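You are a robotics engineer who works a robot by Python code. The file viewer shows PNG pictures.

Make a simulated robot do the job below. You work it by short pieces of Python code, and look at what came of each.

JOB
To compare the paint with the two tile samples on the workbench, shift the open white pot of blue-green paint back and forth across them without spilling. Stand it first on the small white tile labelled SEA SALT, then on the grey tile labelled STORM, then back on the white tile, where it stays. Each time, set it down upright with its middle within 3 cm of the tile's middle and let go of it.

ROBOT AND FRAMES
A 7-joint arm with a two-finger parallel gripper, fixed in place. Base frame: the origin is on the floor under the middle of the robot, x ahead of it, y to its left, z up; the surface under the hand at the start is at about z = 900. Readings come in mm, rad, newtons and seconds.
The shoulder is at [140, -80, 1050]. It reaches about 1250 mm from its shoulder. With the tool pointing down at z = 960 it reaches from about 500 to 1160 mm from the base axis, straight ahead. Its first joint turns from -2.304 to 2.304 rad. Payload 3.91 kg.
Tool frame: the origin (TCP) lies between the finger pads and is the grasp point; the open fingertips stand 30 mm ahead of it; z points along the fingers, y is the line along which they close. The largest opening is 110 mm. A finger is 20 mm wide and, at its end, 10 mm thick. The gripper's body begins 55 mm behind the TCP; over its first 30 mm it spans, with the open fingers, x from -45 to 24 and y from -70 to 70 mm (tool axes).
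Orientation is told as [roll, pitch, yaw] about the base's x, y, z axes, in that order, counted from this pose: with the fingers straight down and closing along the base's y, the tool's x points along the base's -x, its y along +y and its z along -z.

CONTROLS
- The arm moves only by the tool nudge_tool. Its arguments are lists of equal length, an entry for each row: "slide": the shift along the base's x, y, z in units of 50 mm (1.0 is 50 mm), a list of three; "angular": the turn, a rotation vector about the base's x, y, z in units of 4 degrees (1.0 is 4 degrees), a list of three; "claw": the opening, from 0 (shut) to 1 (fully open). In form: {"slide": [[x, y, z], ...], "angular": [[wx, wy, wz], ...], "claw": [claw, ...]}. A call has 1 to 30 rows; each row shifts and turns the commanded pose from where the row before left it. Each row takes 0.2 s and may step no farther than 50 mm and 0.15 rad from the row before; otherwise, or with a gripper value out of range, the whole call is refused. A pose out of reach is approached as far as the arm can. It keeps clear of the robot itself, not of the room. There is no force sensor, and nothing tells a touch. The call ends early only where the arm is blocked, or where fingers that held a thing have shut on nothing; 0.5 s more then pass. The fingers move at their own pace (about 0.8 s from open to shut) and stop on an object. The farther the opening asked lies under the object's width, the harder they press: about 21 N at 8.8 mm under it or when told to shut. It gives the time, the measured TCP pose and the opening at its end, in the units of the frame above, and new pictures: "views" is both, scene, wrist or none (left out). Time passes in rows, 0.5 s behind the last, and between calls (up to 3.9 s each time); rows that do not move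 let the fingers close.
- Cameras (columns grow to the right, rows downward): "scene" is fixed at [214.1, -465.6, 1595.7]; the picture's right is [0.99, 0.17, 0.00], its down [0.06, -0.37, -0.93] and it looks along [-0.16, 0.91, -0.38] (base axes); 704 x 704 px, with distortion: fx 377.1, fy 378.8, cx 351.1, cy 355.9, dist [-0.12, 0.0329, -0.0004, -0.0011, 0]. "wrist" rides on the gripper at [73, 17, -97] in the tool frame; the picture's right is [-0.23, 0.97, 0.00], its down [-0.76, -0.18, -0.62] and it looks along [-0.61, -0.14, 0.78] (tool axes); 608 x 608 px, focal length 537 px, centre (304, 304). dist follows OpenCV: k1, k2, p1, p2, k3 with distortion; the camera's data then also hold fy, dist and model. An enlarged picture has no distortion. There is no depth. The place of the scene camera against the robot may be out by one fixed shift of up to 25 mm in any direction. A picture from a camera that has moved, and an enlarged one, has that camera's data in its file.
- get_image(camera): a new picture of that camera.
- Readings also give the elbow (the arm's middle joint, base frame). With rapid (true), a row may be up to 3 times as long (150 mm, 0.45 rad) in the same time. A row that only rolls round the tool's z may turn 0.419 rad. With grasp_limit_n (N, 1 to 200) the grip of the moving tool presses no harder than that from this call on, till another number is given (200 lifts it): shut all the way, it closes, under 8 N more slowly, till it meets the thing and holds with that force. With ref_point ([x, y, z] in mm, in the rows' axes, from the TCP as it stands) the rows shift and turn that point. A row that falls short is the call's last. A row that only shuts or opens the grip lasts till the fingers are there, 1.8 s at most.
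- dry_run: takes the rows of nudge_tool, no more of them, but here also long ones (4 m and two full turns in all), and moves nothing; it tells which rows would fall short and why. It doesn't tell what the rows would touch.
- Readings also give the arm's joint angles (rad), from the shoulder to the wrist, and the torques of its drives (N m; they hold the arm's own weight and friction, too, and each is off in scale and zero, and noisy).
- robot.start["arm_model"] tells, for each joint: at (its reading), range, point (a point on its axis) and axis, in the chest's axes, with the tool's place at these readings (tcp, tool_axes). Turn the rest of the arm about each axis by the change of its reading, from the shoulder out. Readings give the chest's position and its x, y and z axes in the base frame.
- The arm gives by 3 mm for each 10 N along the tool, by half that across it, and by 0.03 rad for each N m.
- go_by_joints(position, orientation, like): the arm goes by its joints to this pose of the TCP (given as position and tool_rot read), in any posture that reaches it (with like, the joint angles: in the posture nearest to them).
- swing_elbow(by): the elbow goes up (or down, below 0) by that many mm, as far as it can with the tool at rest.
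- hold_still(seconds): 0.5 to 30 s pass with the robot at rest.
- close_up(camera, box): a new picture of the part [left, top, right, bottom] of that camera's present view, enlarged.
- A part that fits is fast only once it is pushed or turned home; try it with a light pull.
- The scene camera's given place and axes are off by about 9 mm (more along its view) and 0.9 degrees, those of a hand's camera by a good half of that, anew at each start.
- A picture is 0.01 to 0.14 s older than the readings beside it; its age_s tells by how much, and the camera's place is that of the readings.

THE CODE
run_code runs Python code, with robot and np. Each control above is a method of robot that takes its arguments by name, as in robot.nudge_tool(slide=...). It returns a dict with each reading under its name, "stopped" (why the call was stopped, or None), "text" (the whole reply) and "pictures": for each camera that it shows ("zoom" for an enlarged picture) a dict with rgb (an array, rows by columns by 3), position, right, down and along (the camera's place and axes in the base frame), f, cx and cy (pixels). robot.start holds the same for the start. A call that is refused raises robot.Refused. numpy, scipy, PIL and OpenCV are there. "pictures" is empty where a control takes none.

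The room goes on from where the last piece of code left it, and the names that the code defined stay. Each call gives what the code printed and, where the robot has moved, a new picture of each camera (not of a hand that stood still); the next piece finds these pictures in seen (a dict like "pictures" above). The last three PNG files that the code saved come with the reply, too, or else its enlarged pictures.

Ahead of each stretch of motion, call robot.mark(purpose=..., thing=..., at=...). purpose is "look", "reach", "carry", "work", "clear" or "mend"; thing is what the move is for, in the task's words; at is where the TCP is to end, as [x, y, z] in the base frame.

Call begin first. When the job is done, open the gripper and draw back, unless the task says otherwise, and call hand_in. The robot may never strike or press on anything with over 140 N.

Request:
begin()

```text
The code runs in /workdir/runs/start0.
time: 0.0
position: [-121.2, 491.3, 1162.3]
tool_rot: [0.001, 0.001, 0.0]
grip_width: 109.9
joint angles: [-1.717, 0.243, 0.333, 1.834, -0.089, 1.079, 2.084]
joint torques: [4.89, -31.76, 5.14, -16.98, -0.08, 0.2, -0.36]
elbow: [102.3, 86.7, 1565.9]
chest position: [140.6, -0.3, 1050.8]
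chest axes: [[1.0, 0.0004, 0.0], [-0.0004, 1.0, 0.0], [0.0, 0.0, 1.0]]
at 0 s; pictures: scene, wrist
```

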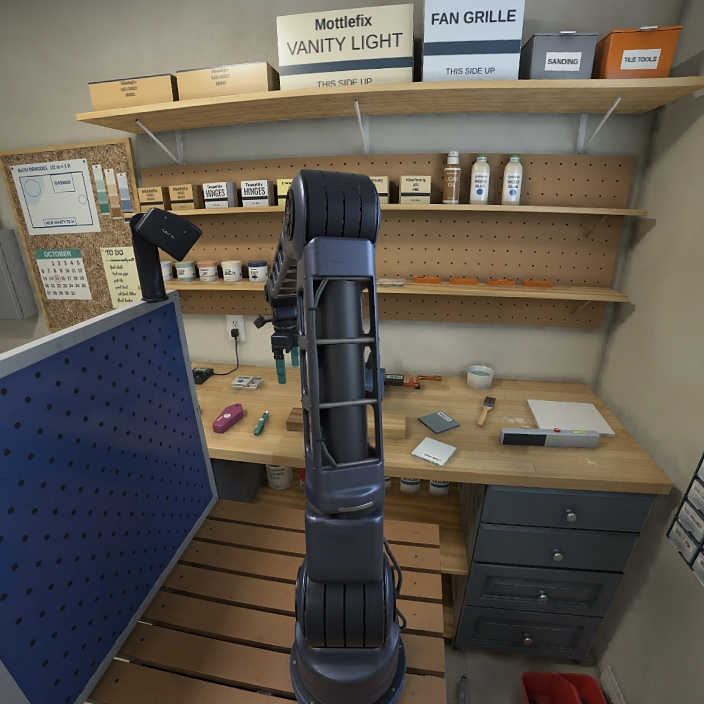

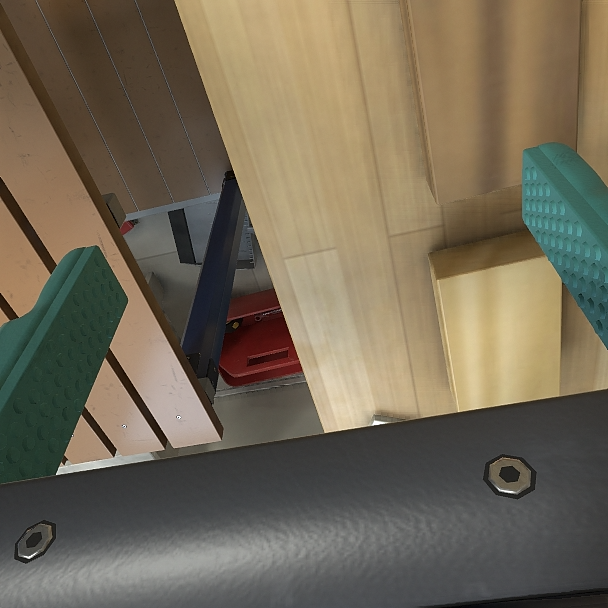

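```python
print(robot.start.keys())
print(robot.start['text'])
print(robot.start['arm_model'])
for k,p in robot.start['pictures'].items():
    print(k,{a:b for a,b in p.items() if a!='rgb'})
z1=robot.close_up(camera='scene',box=[390,345,530,485])
z2=robot.close_up(camera='scene',box=[450,345,510,405])
z3=robot.close_up(camera='scene',box=[360,270,680,590])
print(z1['text'])
```

```text
dict_keys(['stopped', 'text', 'time', 'position', 'tool_rot', 'grip_width', 'joint angles', 'joint torques', 'elbow', 'chest position', 'chest axes', 'pictures', 'arm_model'])
time: 0.0
position: [-121.2, 491.3, 1162.3]
tool_rot: [0.001, 0.001, 0.0]
grip_width: 109.9
joint angles: [-1.717, 0.243, 0.333, 1.834, -0.089, 1.079, 2.084]
joint torques: [4.89, -31.76, 5.14, -16.98, -0.08, 0.2, -0.36]
elbow: [102.3, 86.7, 1565.9]
chest position: [140.6, -0.3, 1050.8]
chest axes: [[1.0, 0.0004, 0.0], [-0.0004, 1.0, 0.0], [0.0, 0.0, 1.0]]
{'at': [-1.71705, 0.2426, 0.33318, 1.83504, -0.08936, 1.07826, 2.08322], 'range': [[-2.25147, 2.25147], [-1.46608, 2.05949], [-2.56563, 2.56563], [0.03491, 2.56563], [-2.86234, 2.86234], [-2.00713, 2.00713], [-3.00197, 3.00197]], 'point': [[0.0, -80.0, -169.8], [0.0, -80.0, 0.2], [-5.7, -41.5, 157.7], [-39.3, 86.8, 515.0], [-115.2, 229.7, 478.6], [-262.0, 490.4, 318.1], [-262.0, 490.4, 248.1]], 'axis': [[0.0, 0.0, -1.0], [-0.9893, -0.1458, 0.0], [-0.035, 0.2377, 0.9707], [-0.8886, -0.4519, 0.0786], [-0.4323, 0.7679, -0.4728], [-0.8714, -0.4906, 0.0], [0.0, 0.0001, -1.0]], 'slides': [False, False, False, False, False, False, False], 'tcp': [-262.0, 490.4, 113.1], 'tool_axes': [[-1.0, -0.0004, 0.0], [-0.0004, 1.0, 0.0001], [0.0, 0.0001, -1.0]]}
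scene {'position': array([ 214.1, -465.6, 1595.7]), 'right': array([0.9857, 0.1687, 0.    ]), 'down': array([ 0.0641, -0.3743, -0.9251]), 'along': array([-0.1561,  0.9118, -0.3798]), 'f': 377.1, 'cx': 351.1, 'cy': 355.9, 'fy': 378.8, 'dist': array([-0.12  ,  0.0329, -0.0004, -0.0011,  0.    ]), 'model': 'radial', 'age_s': 0.129}
wrist {'position': array([-195. ,  507.2, 1259.4]), 'right': array([0.2264, 0.974 , 0.    ]), 'down': array([ 0.7617, -0.1771,  0.6233]), 'along': array([ 0.6071, -0.141 , -0.782 ]), 'f': 537.1, 'cx': 304.0, 'cy': 304.0, 'age_s': 0.11}
4.76 times; it has an f, cx and cy of its own
at 0 s; pictures: 002_zoom.png, 003_zoom.png, 004_zoom.png
```

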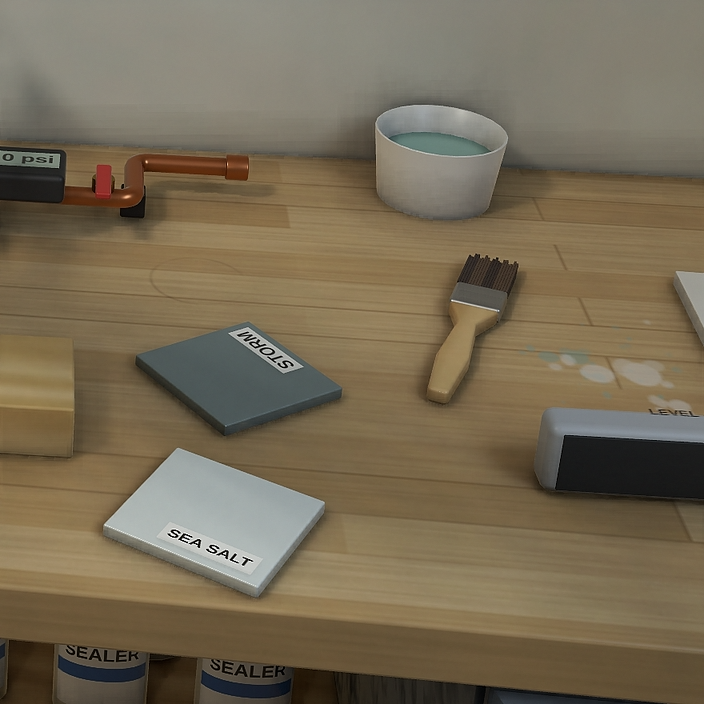

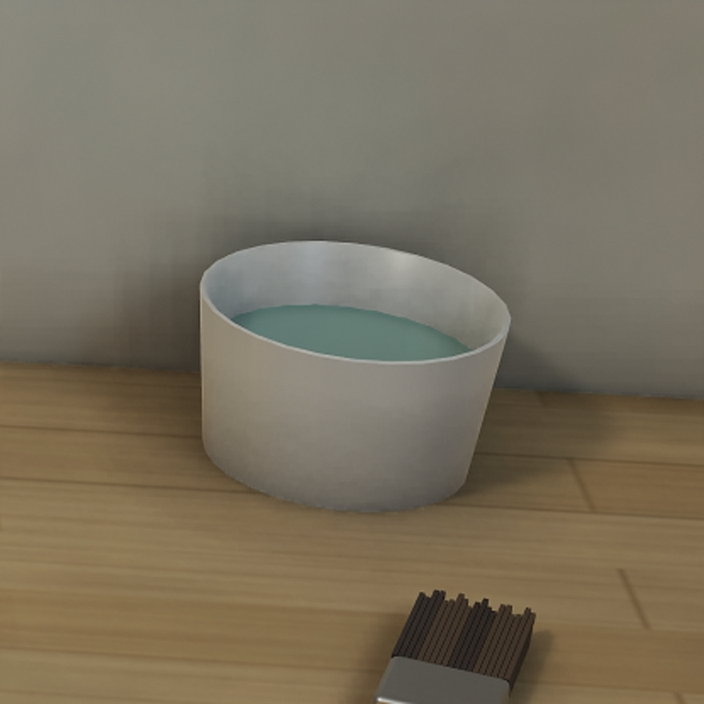

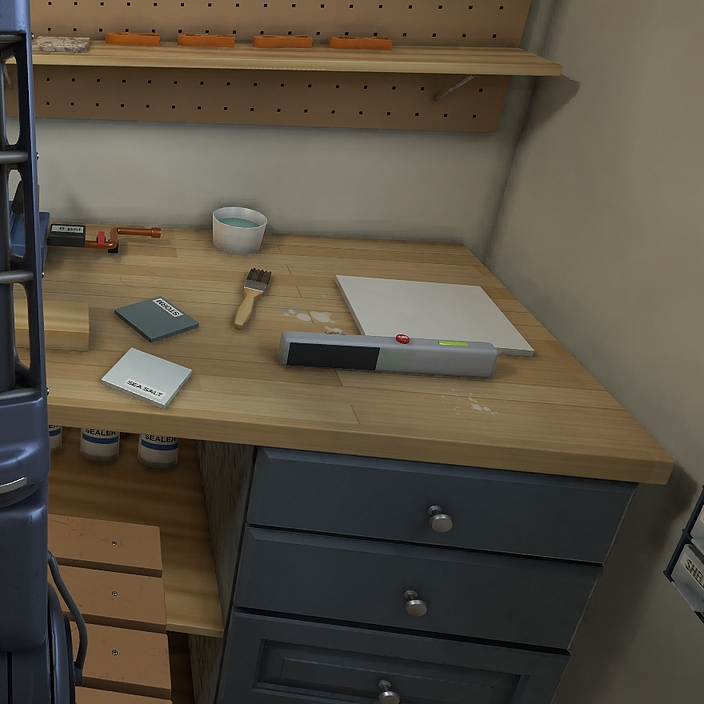

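```python
import cv2
def ray(p,u,v):
    if 'dist' in p and p['dist'] is not None and np.any(p['dist']):
        K=np.array([[p['f'],0,p['cx']],[0,p.get('fy',p['f']),p['cy']],[0,0,1]])
        x,y=cv2.undistortPoints(np.array([[[u,v]]],float),K,np.array(p['dist']))[0,0]
    else:
        x=(u-p['cx'])/p['f'];y=(v-p['cy'])/p.get('fy',p['f'])
    d=p['along']+x*p['right']+y*p['down']
    return np.array(p['position']),d/np.linalg.norm(d)
def hit(p,u,v,val=900,ax=2):
    o,d=ray(p,u,v);return o+d*(val-o[ax])/d[ax]
def proj(p,X):
    X=np.atleast_2d(X)-p['position']
    x=X@p['right']/(X@p['along']);y=X@p['down']/(X@p['along'])
    if 'dist' in p and p['dist'] is not None and np.any(p['dist']):
        k1,k2,p1,p2,k3=p['dist'];r2=x*x+y*y;s=1+k1*r2+k2*r2*r2
        x,y=x*s+2*p1*x*y+p2*(r2+2*x*x),y*s+p1*(r2+2*y*y)+2*p2*x*y
    return np.c_[p['cx']+p['f']*x,p['cy']+p.get('fy',p['f'])*y]
np.set_printoptions(precision=3,suppress=True)
S=robot.start['pictures']['scene'];W0=robot.start['pictures']['wrist']
Z1=z1['pictures']['zoom'];Z2=z2['pictures']['zoom'];Z3=z3['pictures']['zoom']
print({a:b for a,b in Z1.items() if a!='rgb'})
for nm,pts in dict(white=[(179,448),(325,502),(258,589),(103,527)],grey=[(248,322),(342,389),(225,427),(135,356)]).items():
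    P=np.array([hit(Z1,*q,908) for q in pts]);print(nm,P,P.mean(0),np.linalg.norm(P-np.roll(P,1,0),axis=1))
print('pot bottom',[hit(Z2,*q) for q in [(204,448),(340,511),(466,483)]])
print('wall base',[hit(Z2,*q) for q in [(0,363),(703,398)]],hit(Z3,464,241),hit(Z3,160,224))
print('front edge',[hit(Z3,*q) for q in [(50,403),(672,463)]])
print('wrist front edge',[hit(W0,*q) for q in [(175,0),(324,432)]])
print('brush',hit(Z1,490,258,910),hit(Z1,438,400,905))
print('pipe',hit(Z1,248,168,940),hit(Z1,133,217,900))
print('level',hit(Z3,282,367),hit(Z3,492,378))
print('wood',hit(Z1,73,457), hit(W0,430,255,940))
z4=robot.close_up(camera='scene',box=[520,180,680,340])
z5=robot.close_up(camera='scene',box=[220,270,360,410])
z6=robot.close_up(camera='scene',box=[370,240,550,420])
```

```text
{'position': array([ 214.1, -465.6, 1595.7]), 'right': array([0.986, 0.169, 0.   ]), 'down': array([ 0.064, -0.374, -0.925]), 'along': array([-0.156,  0.912, -0.38 ]), 'f': 1795.9, 'cx': -185.5, 'cy': 58.9, 'age_s': 0.129}
white [[282.662 559.544 908.   ]
 [372.336 515.429 908.   ]
 [326.009 422.358 908.   ]
 [235.092 466.216 908.   ]] [304.025 490.887 908.   ] [104.753  99.938 103.964 100.943]
grey [[335.835 732.354 908.   ]
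 [395.714 650.739 908.   ]
 [313.552 589.524 908.   ]
 [253.353 670.133 908.   ]] [324.613 660.688 908.   ] [103.318 101.225 102.459 100.606]
pot bottom [array([458.226, 986.028, 900.   ]), array([500.265, 942.343, 900.   ]), array([548.455, 972.822, 900.   ])]
wall base [array([ 389.444, 1048.096,  900.   ]), array([ 648.887, 1061.331,  900.   ])] [ 981.514 1085.511  900.   ] [ 352.205 1063.62   900.   ]
front edge [array([163.601, 410.541, 900.   ]), array([972.028, 426.907, 900.   ])]
wrist front edge [array([-156.488,  420.201,  900.   ]), array([257.22 , 423.833, 900.   ])]
brush [529.347 861.786 910.   ] [460.647 652.534 905.   ]
pipe [343.023 932.702 940.   ] [250.836 905.117 900.   ]
level [513.273 558.172 900.   ] [823.644 583.107 900.   ]
wood [214.088 549.174 900.   ] [ 29.919 546.665 940.   ]
at 0 s; pictures: 005_zoom.png, 006_zoom.png, 007_zoom.png
```

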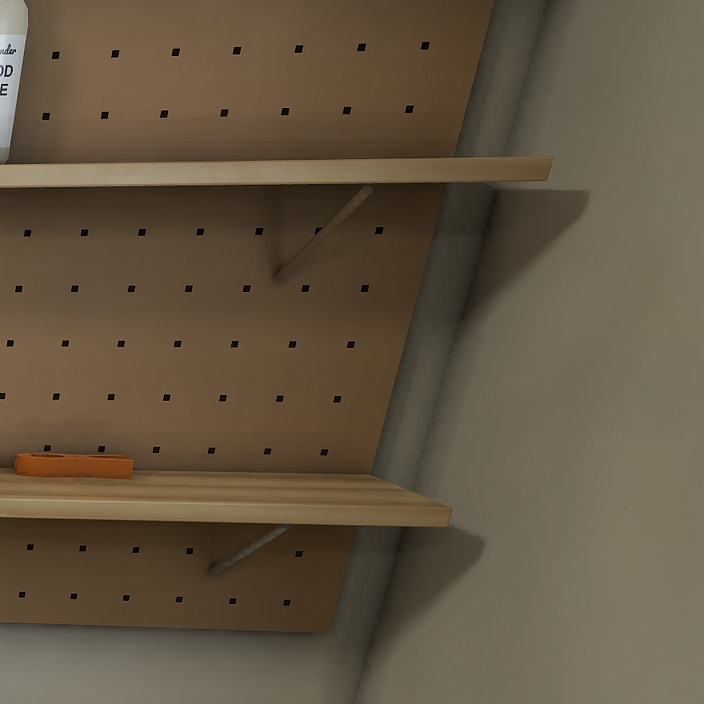

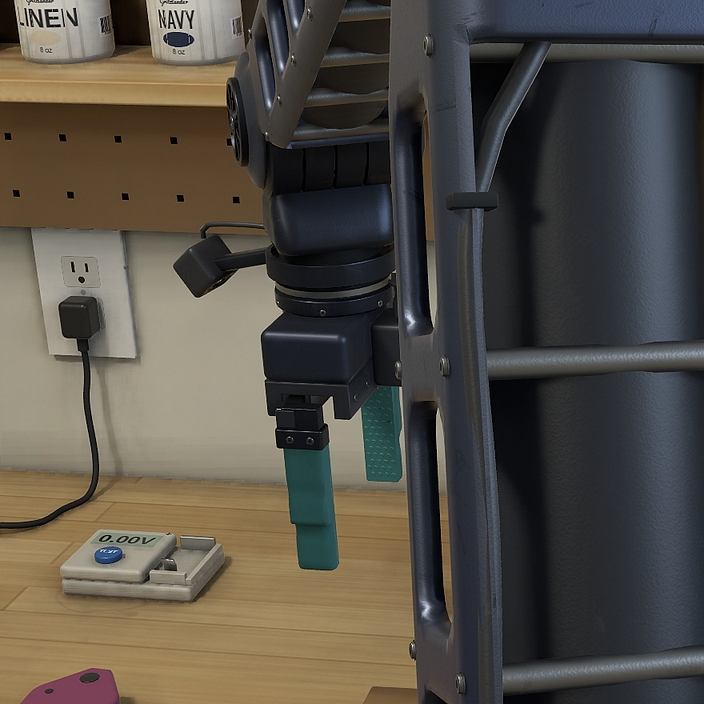

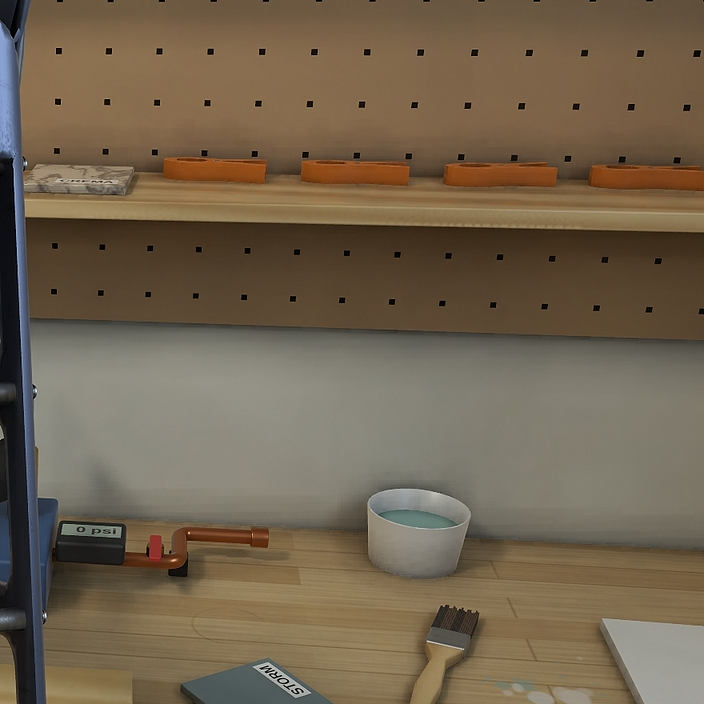

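```python
Z4=z4['pictures']['zoom'];Z5=z5['pictures']['zoom'];Z6=z6['pictures']['zoom']
b=hit(Z4,371,475,1060,1);print('shelf back top',b)
f=hit(Z4,452,507,b[0],0);print('shelf front top',f, hit(Z4,452,507,b[2],2),hit(Z4,448,527,b[0],0))
print('finger tips', proj(Z5,[[-131.2,491.3-65,1132.3],[-111.2,491.3-65,1132.3],[-131.2,491.3+55,1132.3],[-111.2,491.3+55,1132.3]]))
from scipy.optimize import least_squares
rim=np.array([(200,288),(215,263),(260,246),(320,240),(400,250),(460,272),(500,300),(510,320),(497,343),(450,360),(390,363),(320,355),(260,337),(218,313)],float)
bot=np.array([(203,445),(215,465),(250,488),(300,505),(360,511),(420,506),(455,494),(466,481)],float)
def res(q):
    x,y,h,r1,r0=q
    return [np.hypot(*(hit(Z2,*p,900+h)[:2]-[x,y]))-r1 for p in rim]+[np.hypot(*(hit(Z2,*p,900)[:2]-[x,y]))-r0 for p in bot]
s=least_squares(res,[500,990,60,50,45]);print(s.x,s.fun)
for h in (30,35,40,45):
    print(h,[np.hypot(*(hit(Z2,*p,900+h)[:2]-s.x[:2])).round(1) for p in [(232,319),(320,305),(400,315),(470,348)]])
```

```text
shelf back top [ 972.247 1060.    1313.865]
shelf front top [ 972.247  913.036 1314.622] [ 974.288  916.748 1313.865] [ 972.247  910.033 1297.006]
finger tips [[320.621 561.946]
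 [354.91  564.632]
 [385.527 477.032]
 [416.728 479.232]]
[503.939 989.064  62.019  53.329  46.502] [ 0.429 -0.976 -1.168  0.817  1.365 -0.298 -0.53  -0.228 -0.131 -0.01
 -0.268  0.277  0.378  0.342 -0.71  -0.038  0.617  1.001 -0.862 -1.053
  0.44   0.604]
30 [np.float64(58.4), np.float64(66.7), np.float64(69.1), np.float64(62.3)]
35 [np.float64(50.8), np.float64(55.3), np.float64(57.8), np.float64(54.3)]
40 [np.float64(45.0), np.float64(44.0), np.float64(46.8), np.float64(47.6)]
45 [np.float64(41.5), np.float64(32.9), np.float64(36.1), np.float64(43.0)]
at 0 s; pictures: none, as the robot has not moved
```

```python
from scipy.spatial.transform import Rotation as Rot
R0=np.diag([-1.,1,-1])
def Rof(rpy): return Rot.from_euler('xyz',rpy).as_matrix()@R0
def rpy(R): return Rot.from_matrix(R@R0.T).as_euler('xyz')
def Rtool(psi,al):
    p,a=np.radians([psi,al]);h=np.array([np.cos(p),np.sin(p),0]);up=np.array([0,0,1.])
    z=h*np.cos(a)-up*np.sin(a);x=h*np.sin(a)+up*np.cos(a)
    return np.c_[x,np.cross(z,x),z]
M=robot.start['arm_model'];C=np.array(robot.start['chest position'])
def fk(q):
    R=np.eye(3);t=np.zeros(3);pts=[]
    for i in range(7):
        p=np.array(M['point'][i]);a=np.array(M['axis'][i]);a=a/np.linalg.norm(a)
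        pts.append(R@p+t+C)
        Ri=Rot.from_rotvec(a*(q[i]-M['at'][i])).as_matrix()
        t=R@(p-Ri@p)+t;R=R@Ri
    return R@np.array(M['tcp'])+t+C,R@np.array(M['tool_axes']).T,np.array(pts)
lo,hi=np.array(M['range']).T
def ik(P,R,q0,lim=True):
    def r(q):
        p,Rq,_=fk(q)
        return np.r_[(p-P)/100,Rot.from_matrix(Rq@R.T).as_rotvec()*3,(q-q0)*0.01]
    s=least_squares(r,np.clip(q0,lo+1e-3,hi-1e-3) if lim else q0,bounds=(lo,hi) if lim else (-np.inf,np.inf))
    return s.x,np.linalg.norm(s.fun[:6])
def follow(q,P1,R1,n=12,lim=True):
    P0,Ra,_=fk(q);w=Rot.from_matrix(R1@Ra.T).as_rotvec();out=[]
    for k in range(1,n+1):
        q,e=ik(P0+(P1-P0)*k/n,Rot.from_rotvec(w*k/n).as_matrix()@Ra,q,lim);out.append(np.r_[q,e])
    return np.array(out)
q0=np.array(robot.start['joint angles']);P0=np.array(robot.start['position'])
pot=np.array([515,985,927.]);wt=np.array([314,490,935.]);gt=np.array([335,660,935.])
for psi in (80,90,100,110):
  for al in (45,52):
    R=Rtool(psi,al);off=-12*R[:,2]
    a=follow(q0,pot+off-110*R[:,2],R,10);b=follow(a[-1,:7],pot+off,R,3);c=follow(b[-1,:7],wt+off,R,8);d=follow(c[-1,:7],gt+off,R,3)
    print(psi,al);print(' pre',a[-1]);print(' pot',b[-1]);print(' white',c[-1]);print(' grey',d[-1])
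R=Rtool(95,47);off=-12*R[:,2]
wp=[P0,pot+off-110*R[:,2],pot+off,pot+off+[0,0,50],wt+off+[0,0,50],wt+off,gt+off]
d=robot.dry_run(slide=(np.diff(wp,axis=0)/50).tolist(),angular=[(np.degrees(Rot.from_matrix(R@R0.T).as_rotvec())/4).tolist()]+[[0,0,0]]*5,claw=[1]*6)
print(d)
```

```text
80 45
 pre [-1.195  0.877 -0.007  1.203  0.488  0.322  2.532  0.   ]
 pot [-1.235  1.118 -0.069  0.883  0.475  0.398  2.607  0.   ]
 white [-0.629  0.443  0.677  2.434  0.228 -0.437  2.645  0.   ]
 grey [-0.928  0.583  0.446  2.058  0.427 -0.263  2.496  0.   ]
80 52
 pre [-1.242  0.918 -0.09   1.069  0.374  0.528  2.694  0.   ]
 pot [-1.252  1.16  -0.115  0.762  0.366  0.588  2.748  0.   ]
 white [-0.78   0.385  0.515  2.388  0.266 -0.253  2.665  0.   ]
 grey [-1.131  0.544  0.203  2.007  0.412 -0.067  2.595  0.   ]
90 45
 pre [-1.082  0.905  0.126  1.154  0.547  0.417  2.266  0.   ]
 pot [-1.159  1.139  0.057  0.84   0.521  0.482  2.354  0.   ]
 white [-0.313  0.597  0.997  2.418  0.329 -0.382  2.25   0.   ]
 grey [-0.678  0.672  0.718  2.044  0.5   -0.217  2.153  0.   ]
90 52
 pre [-1.153  0.94   0.018  1.021  0.423  0.602  2.45   0.   ]
 pot [-1.194  1.18  -0.015  0.717  0.407  0.656  2.514  0.   ]
 white [-0.476  0.479  0.818  2.375  0.361 -0.21   2.318  0.   ]
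 grey [-0.909  0.583  0.437  1.996  0.482 -0.028  2.289  0.   ]
100 45
 pre [-1.014  0.953  0.198  1.068  0.579  0.559  2.066  0.   ]
 pot [-1.108  1.179  0.137  0.762  0.546  0.61   2.157  0.   ]
 white [-0.169  0.729  1.14   2.39   0.477 -0.286  1.86   0.   ]
 grey [-0.554  0.745  0.846  2.018  0.608 -0.118  1.827  0.   ]
100 52
 pre [-1.088  0.984  0.096  0.938  0.451  0.716  2.248  0.   ]
 pot [-1.15   1.22   0.062  0.635  0.429  0.764  2.317  0.   ]
 white [-0.324  0.565  0.963  2.352  0.496 -0.131  1.96   0.   ]
 grey [-0.782  0.626  0.564  1.973  0.558  0.054  2.007  0.   ]
110 45
 pre [-0.978  1.019  0.233  0.941  0.579  0.735  1.924  0.   ]
 pot [-1.081  1.241  0.187  0.637  0.547  0.776  2.013  0.   ]
 white [-0.118  0.786  1.171  2.352  0.647 -0.147  1.508  0.   ]
 grey [-0.528  0.767  0.849  1.979  0.721  0.036  1.557  0.   ]
110 52
 pre [-1.045  1.05   0.15   0.811  0.456  0.866  2.086  0.   ]
 pot [-1.122  1.291  0.119  0.492  0.433  0.917  2.161  0.   ]
 white [-0.275  0.604  0.99   2.319  0.64  -0.01   1.632  0.   ]
 grey [-0.733  0.653  0.598  1.94   0.619  0.172  1.774  0.   ]
{'stopped': None, 'text': 'every row is in reach', 'every row is in reach': '', 'pictures': {}}
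at 0 s; pictures: scene, wrist
```

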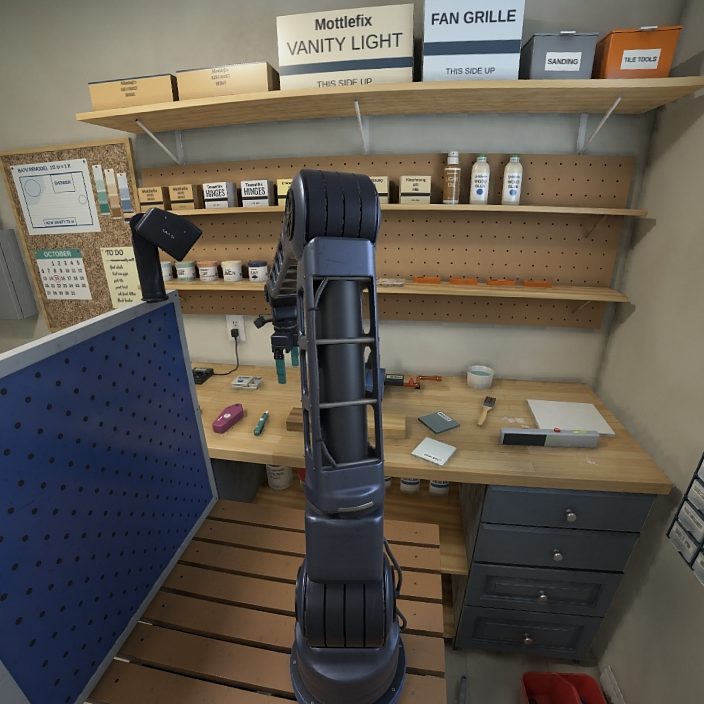

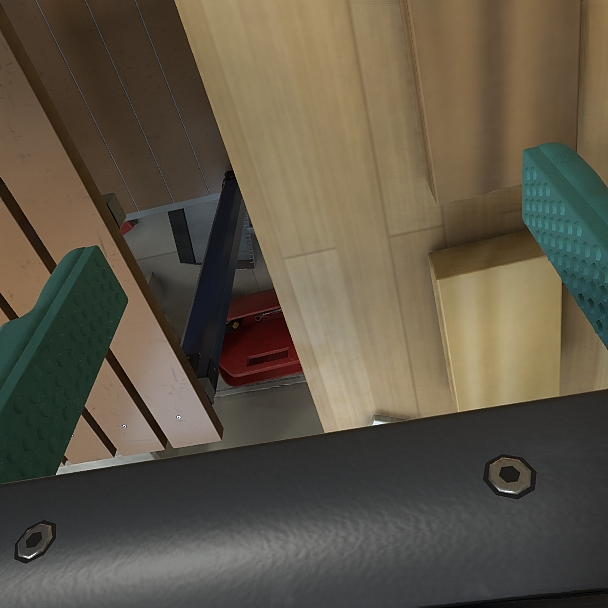

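```python
def prof(n,ramp=0.35):
    t=np.linspace(0,1,2001);v=np.ones_like(t)
    v=np.where(t<ramp,0.5-0.5*np.cos(np.pi*t/ramp),v);v=np.where(t>1-ramp,0.5-0.5*np.cos(np.pi*(1-t)/ramp),v)
    s=np.cumsum(v);s=(s-s[0])/(s[-1]-s[0]);return np.interp(np.linspace(0,1,n+1),t,s)
from math import comb
def bez(cp,m=400):
    cp=np.array(cp,float);k=len(cp)-1;t=np.linspace(0,1,m)[:,None]
    return sum(comb(k,i)*t**i*(1-t)**(k-i)*cp[i] for i in range(k+1))
def rows(path,Ra,Rb,n,claw,ramp=0.35):
    L=np.r_[0,np.cumsum(np.linalg.norm(np.diff(path,axis=0),axis=1))];s=prof(n,ramp)
    P=np.c_[[np.interp(s*L[-1],L,path[:,i]) for i in range(3)]].T
    w=np.degrees(Rot.from_matrix(Rb@Ra.T).as_rotvec())/4
    return dict(slide=(np.diff(P,axis=0)/50).tolist(),angular=(np.diff(s)[:,None]*w).tolist(),claw=[float(claw)]*n)
RG=Rtool(90,48)
Ppre=np.array([515,922,1050.])
rw=rows(bez([P0,[250,720,1160],Ppre]),R0,RG,23,1,0.28)
print(np.linalg.norm(rw['slide'],axis=1).max(),np.linalg.norm(rw['angular'],axis=1).max()*4)
d=robot.dry_run(**rw);print(d['text'])
if 'every row is in reach' in d['text']:
    robot.mark(purpose='reach',thing='open white pot of blue-green paint',at=Ppre.tolist())
    r1=robot.nudge_tool(**rw,views='both');print(r1['text'],rpy(RG))
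```

```text
0.941923444599796 5.880358577268356
every row is in reach
time: 4.9
position: [514.8, 920.6, 1050.7]
tool_rot: [0.004, 0.729, -1.566]
grip_width: 109.9
joint angles: [-1.155, 0.927, 0.012, 1.007, 0.487, 0.579, 2.403]
joint torques: [4.52, -60.38, 3.31, -18.94, 0.33, -0.33, -0.26]
elbow: [322.9, 340.6, 1339.6]
joints allow a turn about the tool's z of: [0.698, -6.283]
chest position: [140.7, -0.3, 1050.8]
chest axes: [[1.0, 0.0004, -0.0001], [-0.0004, 1.0, -0.0001], [0.0001, 0.0001, 1.0]] [ 0.     0.733 -1.571]
at 5 s; pictures: scene, wrist
```

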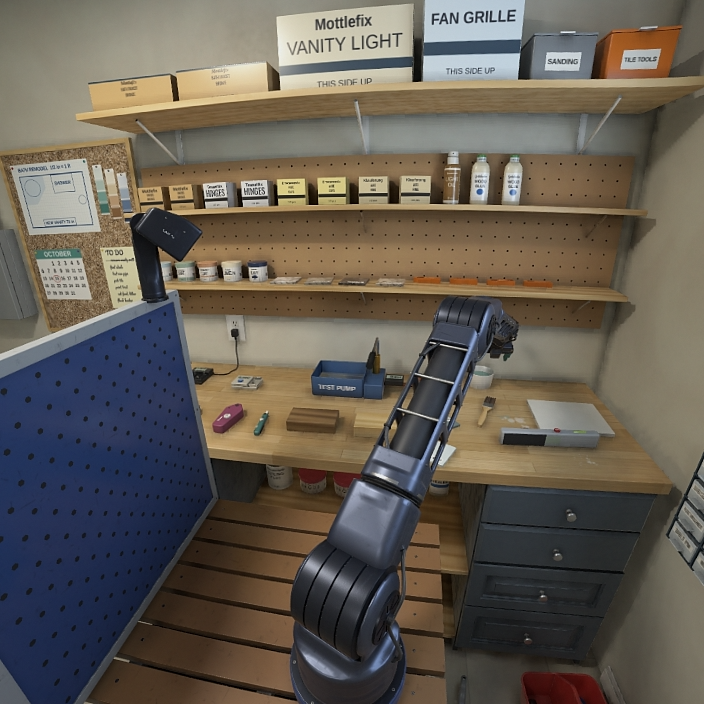

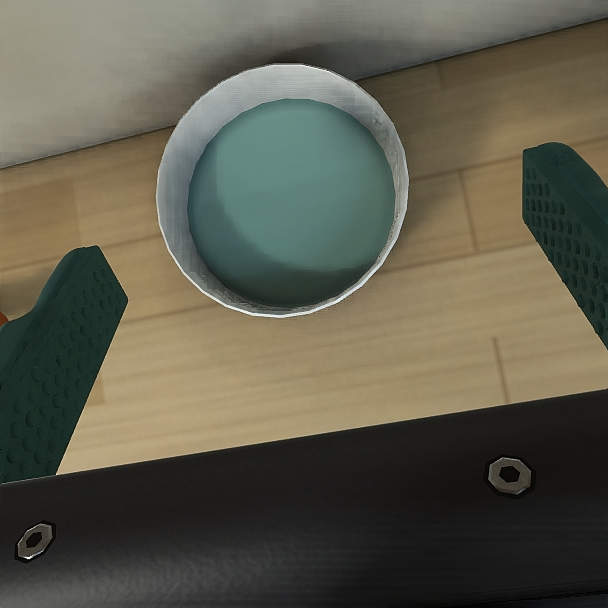

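```python
from PIL import Image,ImageDraw
W1=r1['pictures']['wrist'];print({a:b for a,b in W1.items() if a!='rgb'})
zw=robot.close_up(camera='wrist',box=[135,45,425,335]);ZW=zw['pictures']['zoom']
zl=robot.close_up(camera='wrist',box=[0,230,260,490]);ZL=zl['pictures']['zoom']
zr=robot.close_up(camera='wrist',box=[378,125,608,355]);ZR=zr['pictures']['zoom']
P1=np.array(r1['position']);R1=Rof(r1['tool_rot'])
tips=np.array([[10,-55,30],[-10,-55,30],[10,55,30],[-10,55,30.]])
print(proj(W1,P1+tips@R1.T),proj(ZL,P1+tips@R1.T)[:2],proj(ZR,P1+tips@R1.T)[2:])
print('cam in tool',R1.T@(W1['position']-P1))
```

```text
{'position': array([ 531.9,  909.5, 1171.8]), 'right': array([ 0.975, -0.168, -0.149]), 'down': array([-0.176, -0.984, -0.044]), 'along': array([-0.139,  0.069, -0.988]), 'f': 537.1, 'cx': 304.0, 'cy': 304.0, 'age_s': 0.12}
[[ 99.616 234.734]
 [130.357 291.111]
 [510.077 147.123]
 [509.709 216.938]] [[232.989  11.036]
 [304.871 142.861]] [[349.155  58.502]
 [348.182 243.054]]
cam in tool [ 72.328  17.438 -97.701]
at 5 s; pictures: 013_zoom.png, 014_zoom.png, 015_zoom.png
```

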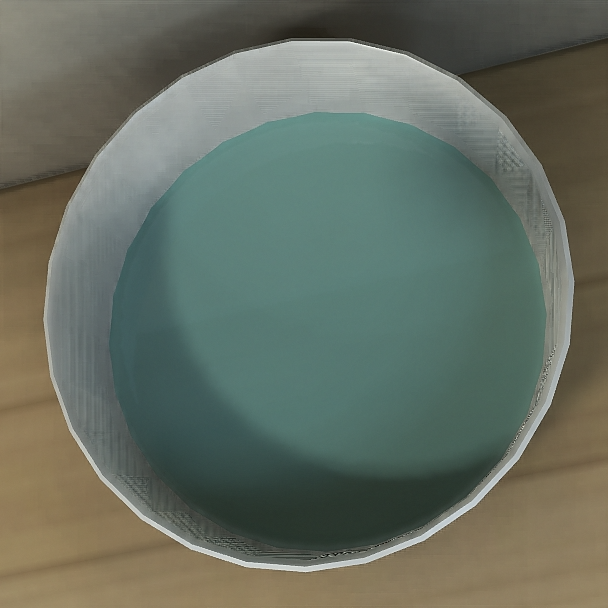

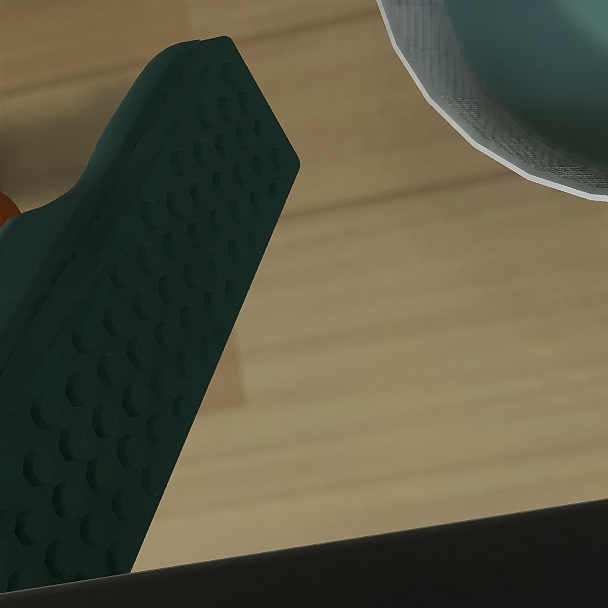

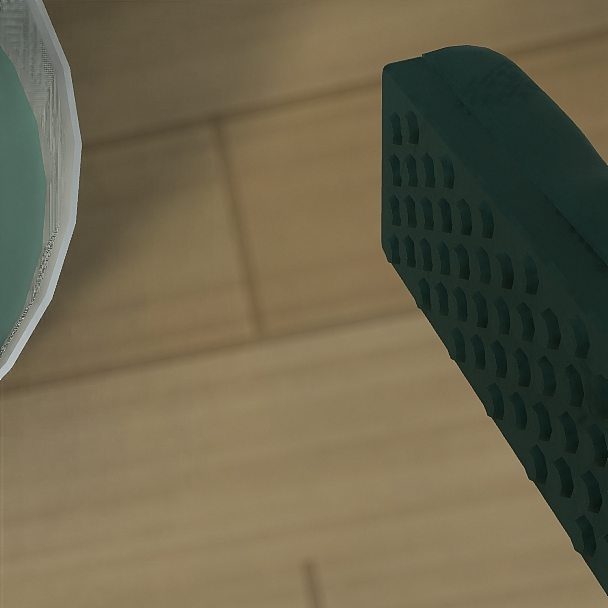

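```python
z7=robot.close_up(camera='scene',box=[440,295,550,405]);Z7=z7['pictures']['zoom']
z8=robot.close_up(camera='wrist',box=[330,40,608,420]);Z8=z8['pictures']['zoom']
```

```text
at 5 s; pictures: 016_zoom.png, 017_zoom.png
```

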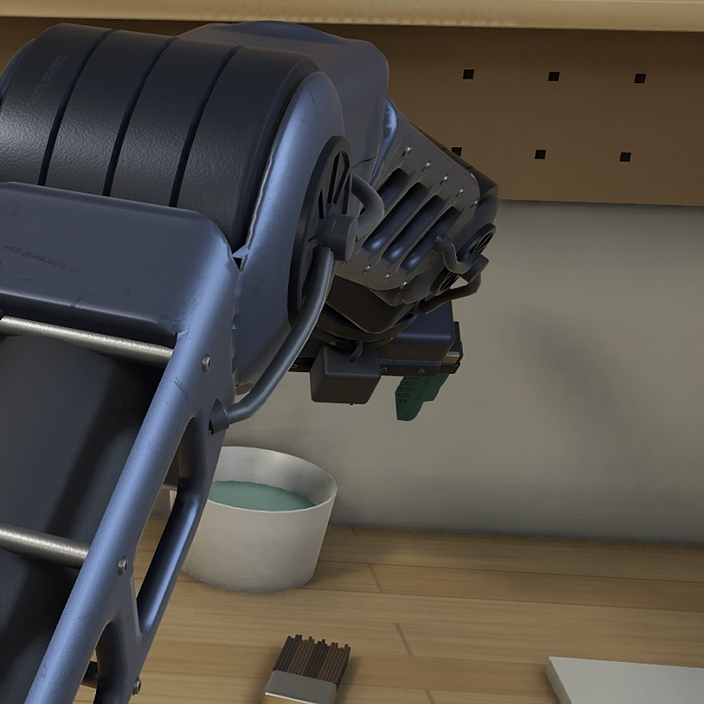

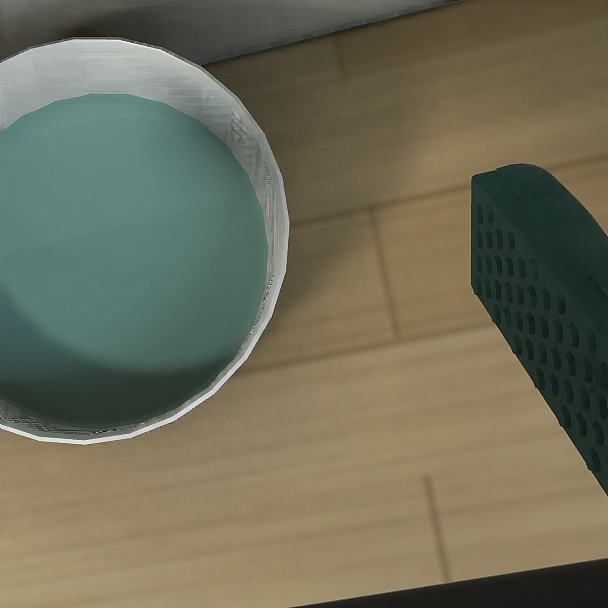

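```python
def corr(p,e):
    B=np.c_[p['right'],p['down'],p['along']];q=dict(p)
    q['position']=p['position']+B@e[:3];B2=B@Rot.from_rotvec(np.radians(e[3:6])).as_matrix()
    q['right'],q['down'],q['along']=B2.T;return q
rimW=np.array([(291,39),(351,40),(409,53),(460,76),(505,116),(541,165),(564,222),(574,284),(570,347),(552,405),(522,458),(478,504),(425,541),(366,564),(305,572),(245,566),(188,548),(139,516),(98,474),(68,425),(50,371),(44,318),(49,262),(65,208),(94,158),(134,112),(182,75),(235,52)],float)
Rs=Rof(robot.start['tool_rot'])
def ldist(p,A,B,uv):
    a,b=proj(p,[A,B]);n=np.array([b[1]-a[1],a[0]-b[0]]);return (np.array(uv)-a)@n/np.linalg.norm(n)
def resid(v,verbose=False):
    es,ew=v[:6],v[6:12];zt,x,y,h,ra,rb,tipz,yw,yf=v[12:21];o={}
    o['prior']=np.r_[es[:3]/[9,9,12],es[3:]/0.6,ew[:3]/[3,3,4],ew[3:]/0.35,(zt-900)/10,(tipz-30)/0.5]
    T=tips.copy();T[:,2]=tipz;X=P1+T@R1.T
    l,r_=corr(ZL,ew),corr(ZR,ew)
    o['wt']=np.r_[(proj(l,X[:2])-[(231,35),(301,165)]).ravel(),(proj(r_,X[2:])-[(383,64),(382,251)]).ravel()]/3
    o['wl']=np.r_[ldist(l,X[1],X[1]-40*R1[:,2],(131,572)),ldist(r_,X[3],X[3]-40*R1[:,2],(607,594))]/4
    Xs=P0+np.array([[10,-65,tipz],[-10,-65,tipz],[10,55,tipz],[-10,55,tipz]])@Rs.T
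    o['st']=(proj(corr(Z5,es),Xs)-[(300,569),(337,571),(367,481),(401,483)]).ravel()/2.5
    o['st2']=(proj(corr(Z7,es),P1+np.array([[-10,55,tipz],[-10,65,tipz]])@R1.T)-[(397,420),(413,421)]).ravel()/2.5
    s2=corr(Z2,es)
    F=[hit(r_,217,118,zt),hit(r_,260,338,zt),hit(corr(Z8,ew),426,476,zt)]
    o['f']=(proj(s2,F)-[(571,460),(592,511),(620,570)]).ravel()/2.5
    o['rimS']=np.array([np.hypot(*(hit(s2,*p,zt+h)[:2]-[x,y]))-ra for p in rim]+[np.hypot(*(hit(s2,*p,zt)[:2]-[x,y]))-rb for p in bot])/0.8
    w=corr(ZW,ew)
    o['rimW']=np.array([np.hypot(*(hit(w,*p,zt+h)[:2]-[x,y]))-ra-0.15 for p in rimW])/0.4
    w0=corr(W0,ew);s3=corr(Z3,es);w1=corr(W1,ew)
    o['front']=(np.array([hit(w0,175,0,zt)[1],hit(w0,324,432,zt)[1],hit(s3,50,403,zt)[1],hit(s3,672,463,zt)[1]])-yf)/5
    o['wall']=(np.array([hit(w1,0,168,zt)[1],hit(w1,607,18,zt)[1],hit(s2,0,363,zt)[1],hit(s2,703,398,zt)[1]])-yw)/4
    if verbose:
        for k in o: print(k,o[k].round(1))
    return np.concatenate(list(o.values()))
sol=least_squares(resid,np.r_[np.zeros(12),900,504,989,62,53,46,30,1050,420]);v=sol.x
resid(v,True);sd=np.sqrt(np.diag(np.linalg.inv(sol.jac.T@sol.jac)))
print(v[:6],v[6:12]);print(v[12:]);print(sd[12:])
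es,ew=v[:6],v[6:12];zt=v[12]
s1=corr(Z1,es)
for nm,pts in dict(white=[(179,448),(325,502),(258,589),(103,527)],grey=[(248,322),(342,389),(225,427),(135,356)]).items():
    P=np.array([hit(s1,*q,zt+8) for q in pts]);print(nm,P.mean(0),np.linalg.norm(P-np.roll(P,1,0),axis=1))
Image.fromarray(Z1['rgb'][300:620,70:390]).resize((1280,1280),Image.BICUBIC).save('tiles.png')
```

```text
prior [ 0.6 -0.2  2.4 -0.3  0.1  1.4 -0.4 -0.5  1.3  1.  -0.2  1.3 -0.2 -0.1]
wt [-1.1 -1.6  0.8  0.1  0.3 -0.4 -0.1  1. ]
wl [-1.2  0.7]
st [ 0.4  0.  -0.3  0.2  0.5 -0.4 -0.3 -0.5]
st2 [-0.8 -0.3 -0.4 -0.3]
f [-0.9 -0.8  0.1  0.5 -0.6 -0.3]
rimS [ 0.9 -0.2 -0.6  0.9  0.6 -1.4 -0.9  0.1  0.7  0.6 -0.4 -0.5 -0.5 -0.
  0.   0.3  0.6  0.9 -1.2 -1.2  0.4  0.2]
rimW [-0.  -0.4 -0.1  0.9 -0.1 -0.2 -0.5 -0.3  0.2  0.4  0.6  0.   0.3  0.3
 -0.  -0.3  0.2 -0.3 -0.4 -0.3 -0.2 -0.1  0.2  0.5 -0.1 -0.2  0.3 -0.3]
front [-0.1  0.1  0.1 -0.2]
wall [ 0.3  0.4 -0.8  0.2]
[ 5.424 -2.234 29.226 -0.182  0.057  0.846] [-1.311 -1.44   5.203  0.365 -0.068  0.472]
[ 897.658  498.576  974.832   60.451   51.525   45.184   29.926 1038.557
  421.42 ]
[0.921 0.35  0.611 0.403 0.18  0.516 0.492 2.238 2.696]
white [300.545 497.215 905.658] [101.481  98.435 100.591  99.577]
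grey [321.649 661.846 905.658] [99.783 99.439 98.914 99.037]
at 5 s; pictures: tiles.png
```

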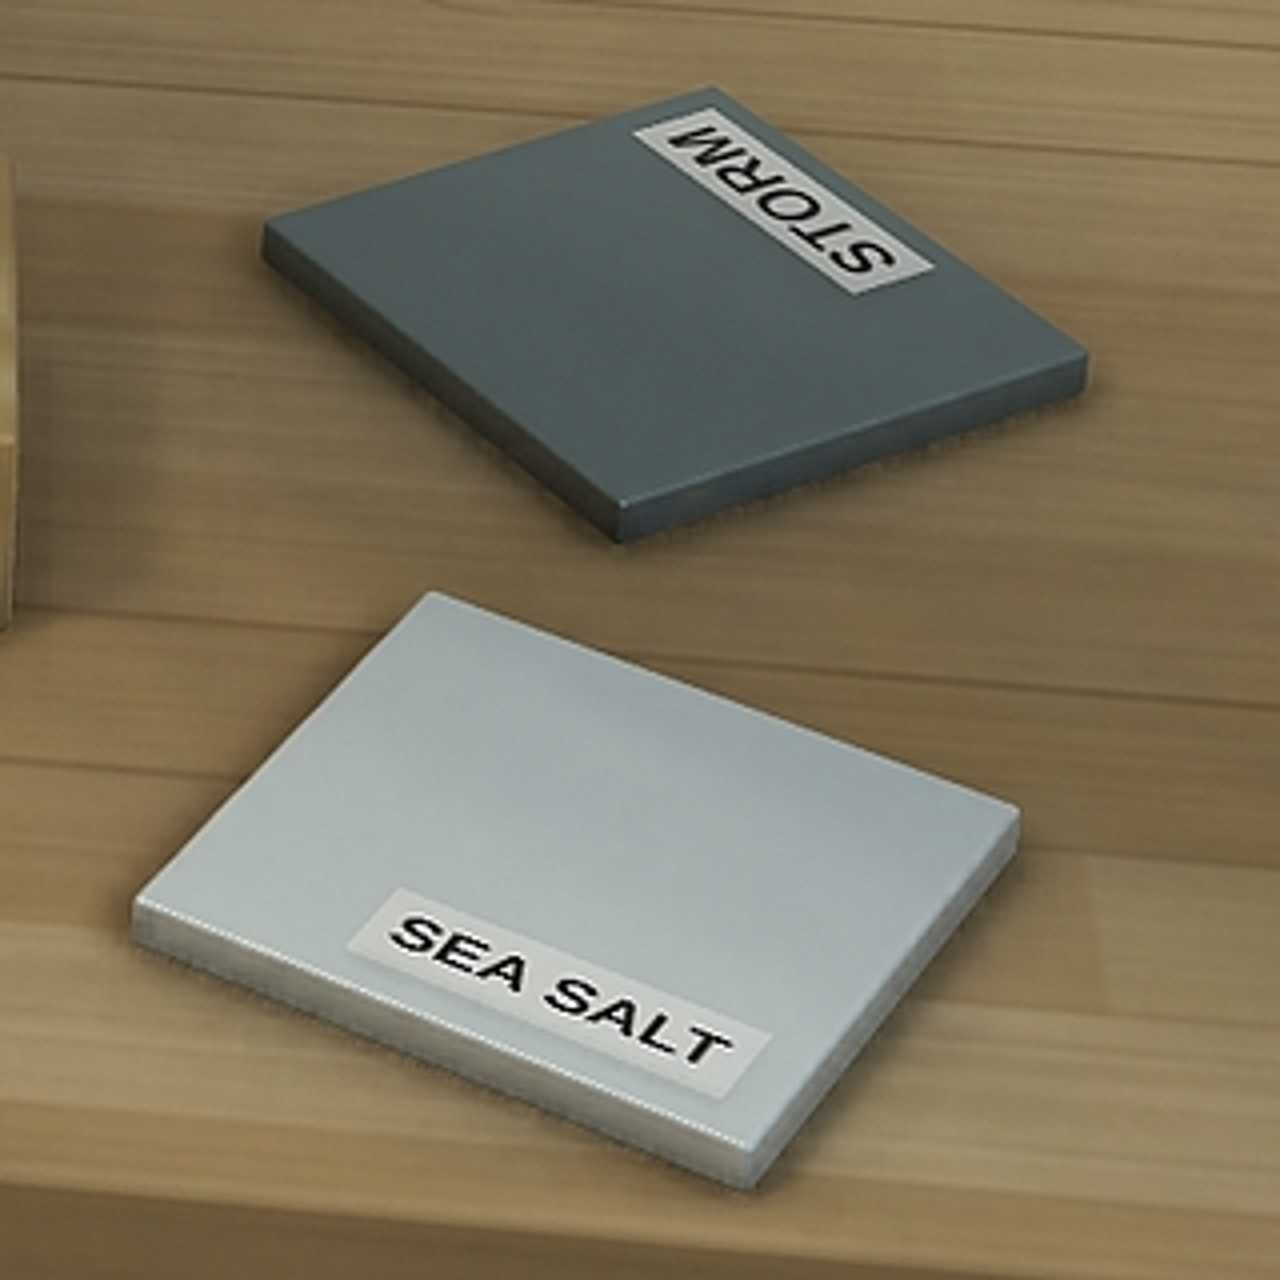

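```python
PG=np.array([498.6,974.8,927])-14*RG[:,2]
Pm=PG-50*RG[:,2]
rw=rows(bez([Ppre,Pm+[0,-10,35],Pm]),RG,RG,7,1,0.45)
robot.mark(purpose='reach',thing='open white pot of blue-green paint',at=PG.tolist())
r2=robot.nudge_tool(**rw,views='wrist');print(r2['text'],Pm,PG)
def overlay(p,circles,name,polys=(),sc=2):
    im=Image.fromarray(p['rgb']);im=im.resize((im.width*sc,im.height*sc),Image.BICUBIC);D=ImageDraw.Draw(im)
    t=np.linspace(0,2*np.pi,72)
    for c,r in circles:
        for u,w in proj(p,np.array(c)+r*np.c_[np.cos(t),np.sin(t),0*t])*sc: D.ellipse([u-1.5,w-1.5,u+1.5,w+1.5],fill='red')
    for P in polys:
        q=proj(p,P)*sc;D.line([tuple(a) for a in np.r_[q,q[:1]]],fill='yellow')
    im.save(name)
overlay(corr(r2['pictures']['wrist'],ew),[((v[13],v[14],zt+v[15]),v[16])],'ov.png')
```

```text
time: 6.9
position: [498.5, 933.1, 976.1]
tool_rot: [0.005, 0.731, -1.566]
grip_width: 109.9
joint angles: [-1.166, 0.993, 0.037, 1.031, 0.508, 0.482, 2.368]
joint torques: [5.12, -62.46, 3.94, -18.05, 0.3, -0.27, -0.37]
elbow: [326.5, 358.1, 1309.8]
joints allow a turn about the tool's z of: [0.873, -6.283]
chest position: [140.7, -0.3, 1050.8]
chest axes: [[1.0, 0.0004, -0.0001], [-0.0004, 1.0, -0.0001], [0.0001, 0.0001, 1.0]] [498.6   931.976 974.561] [498.6   965.432 937.404]
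at 7 s; pictures: scene, wrist, ov.png
```

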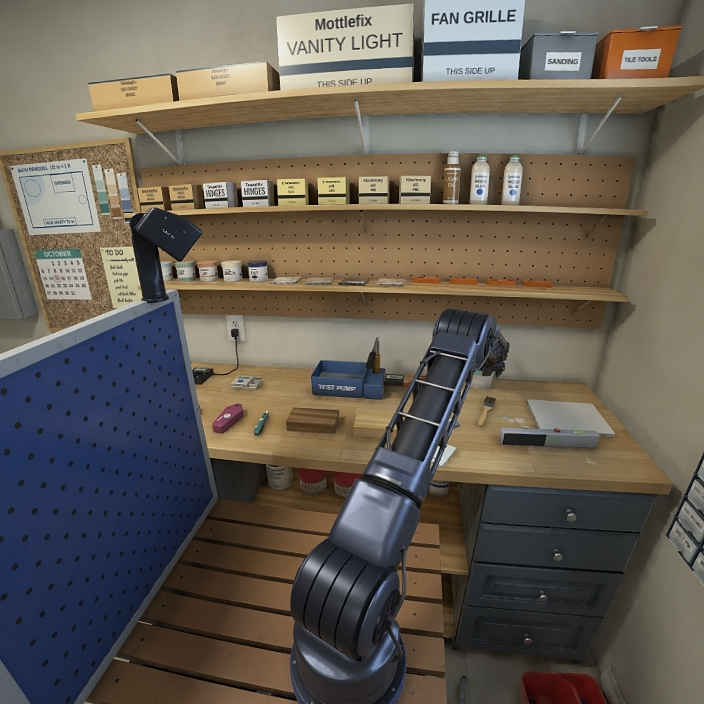

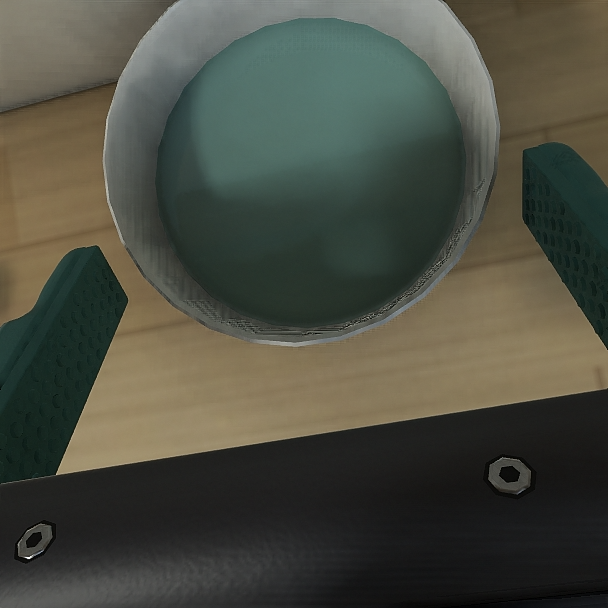

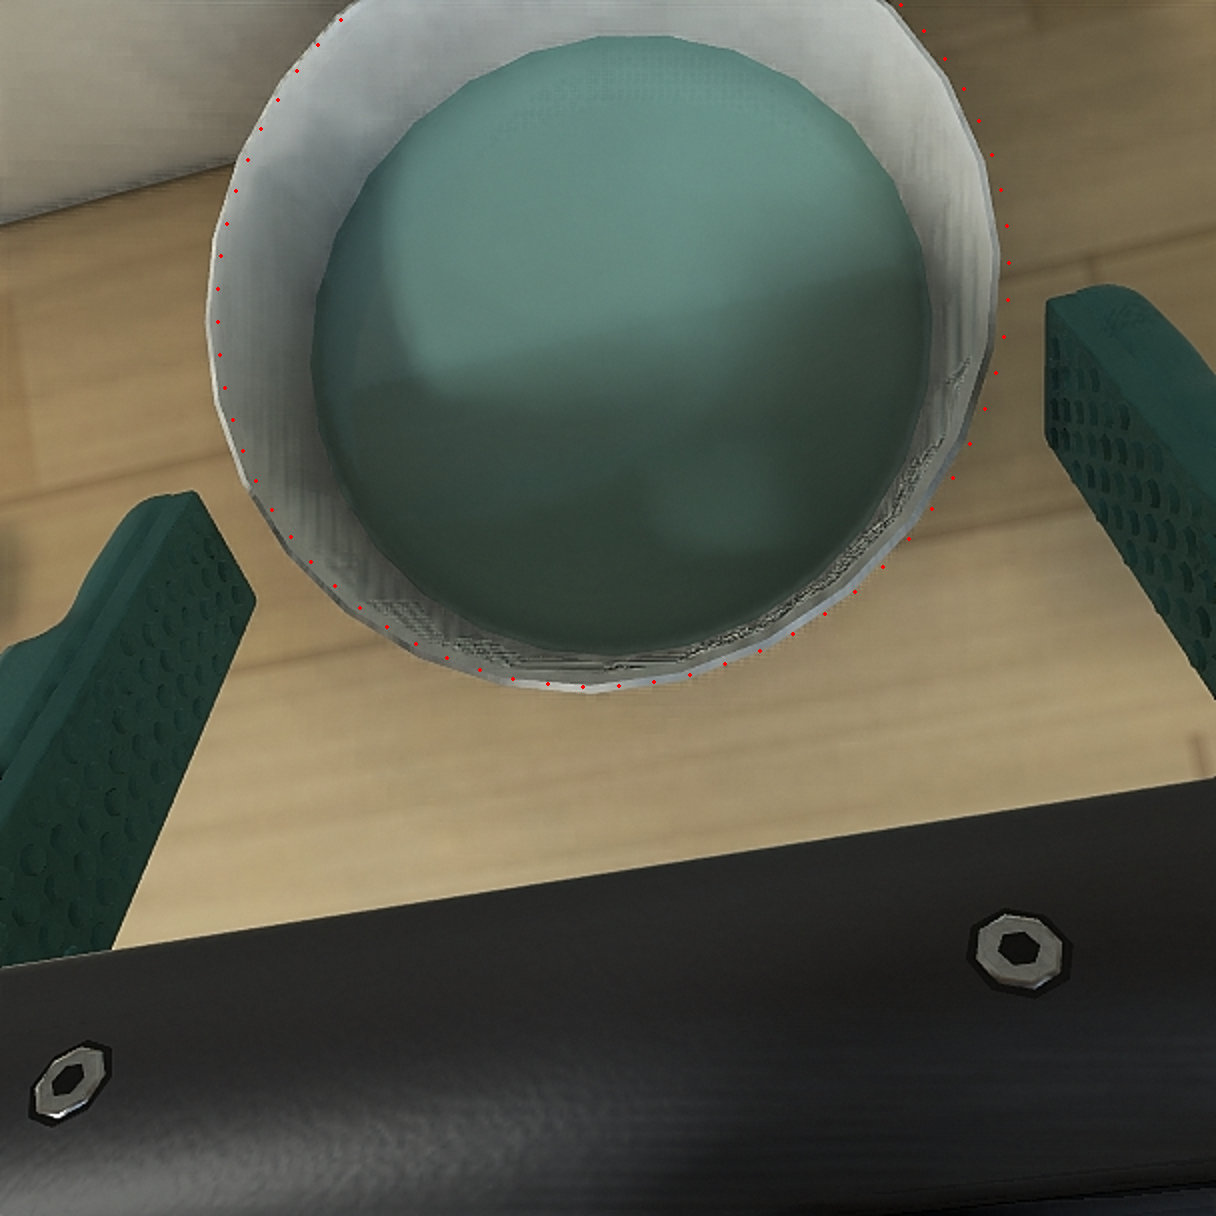

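```python
PG=PG+[-1.3,-0.5,-0.8]
rw=rows(bez([Pm,PG-25*RG[:,2],PG]),RG,RG,6,1,0.5)
def add(rw,claws):
    for c in claws:
        rw['slide'].append([0,0,0]);rw['angular'].append([0,0,0]);rw['claw'].append(float(c))
    return rw
add(rw,[1,0.93,0.87,0.78])
r3=robot.nudge_tool(**rw,views='wrist');print(r3['text'],PG)
z=robot.close_up(camera='scene',box=[440,325,530,415])
```

```text
time: 10.1
position: [496.5, 964.9, 937.5]
tool_rot: [0.002, 0.736, -1.568]
grip_width: 98.0
joint angles: [-1.189, 1.098, 0.019, 0.901, 0.506, 0.497, 2.393]
joint torques: [5.05, -62.86, 3.79, -18.0, 0.22, -0.09, -0.32]
elbow: [323.1, 386.7, 1254.6]
joints allow a turn about the tool's z of: [0.698, -6.109]
chest position: [140.6, -0.3, 1050.8]
chest axes: [[1.0, 0.0004, 0.0], [-0.0004, 1.0, 0.0], [0.0, 0.0, 1.0]] [497.3   964.932 936.604]
at 10 s; pictures: scene, wrist, 021_zoom.png
```

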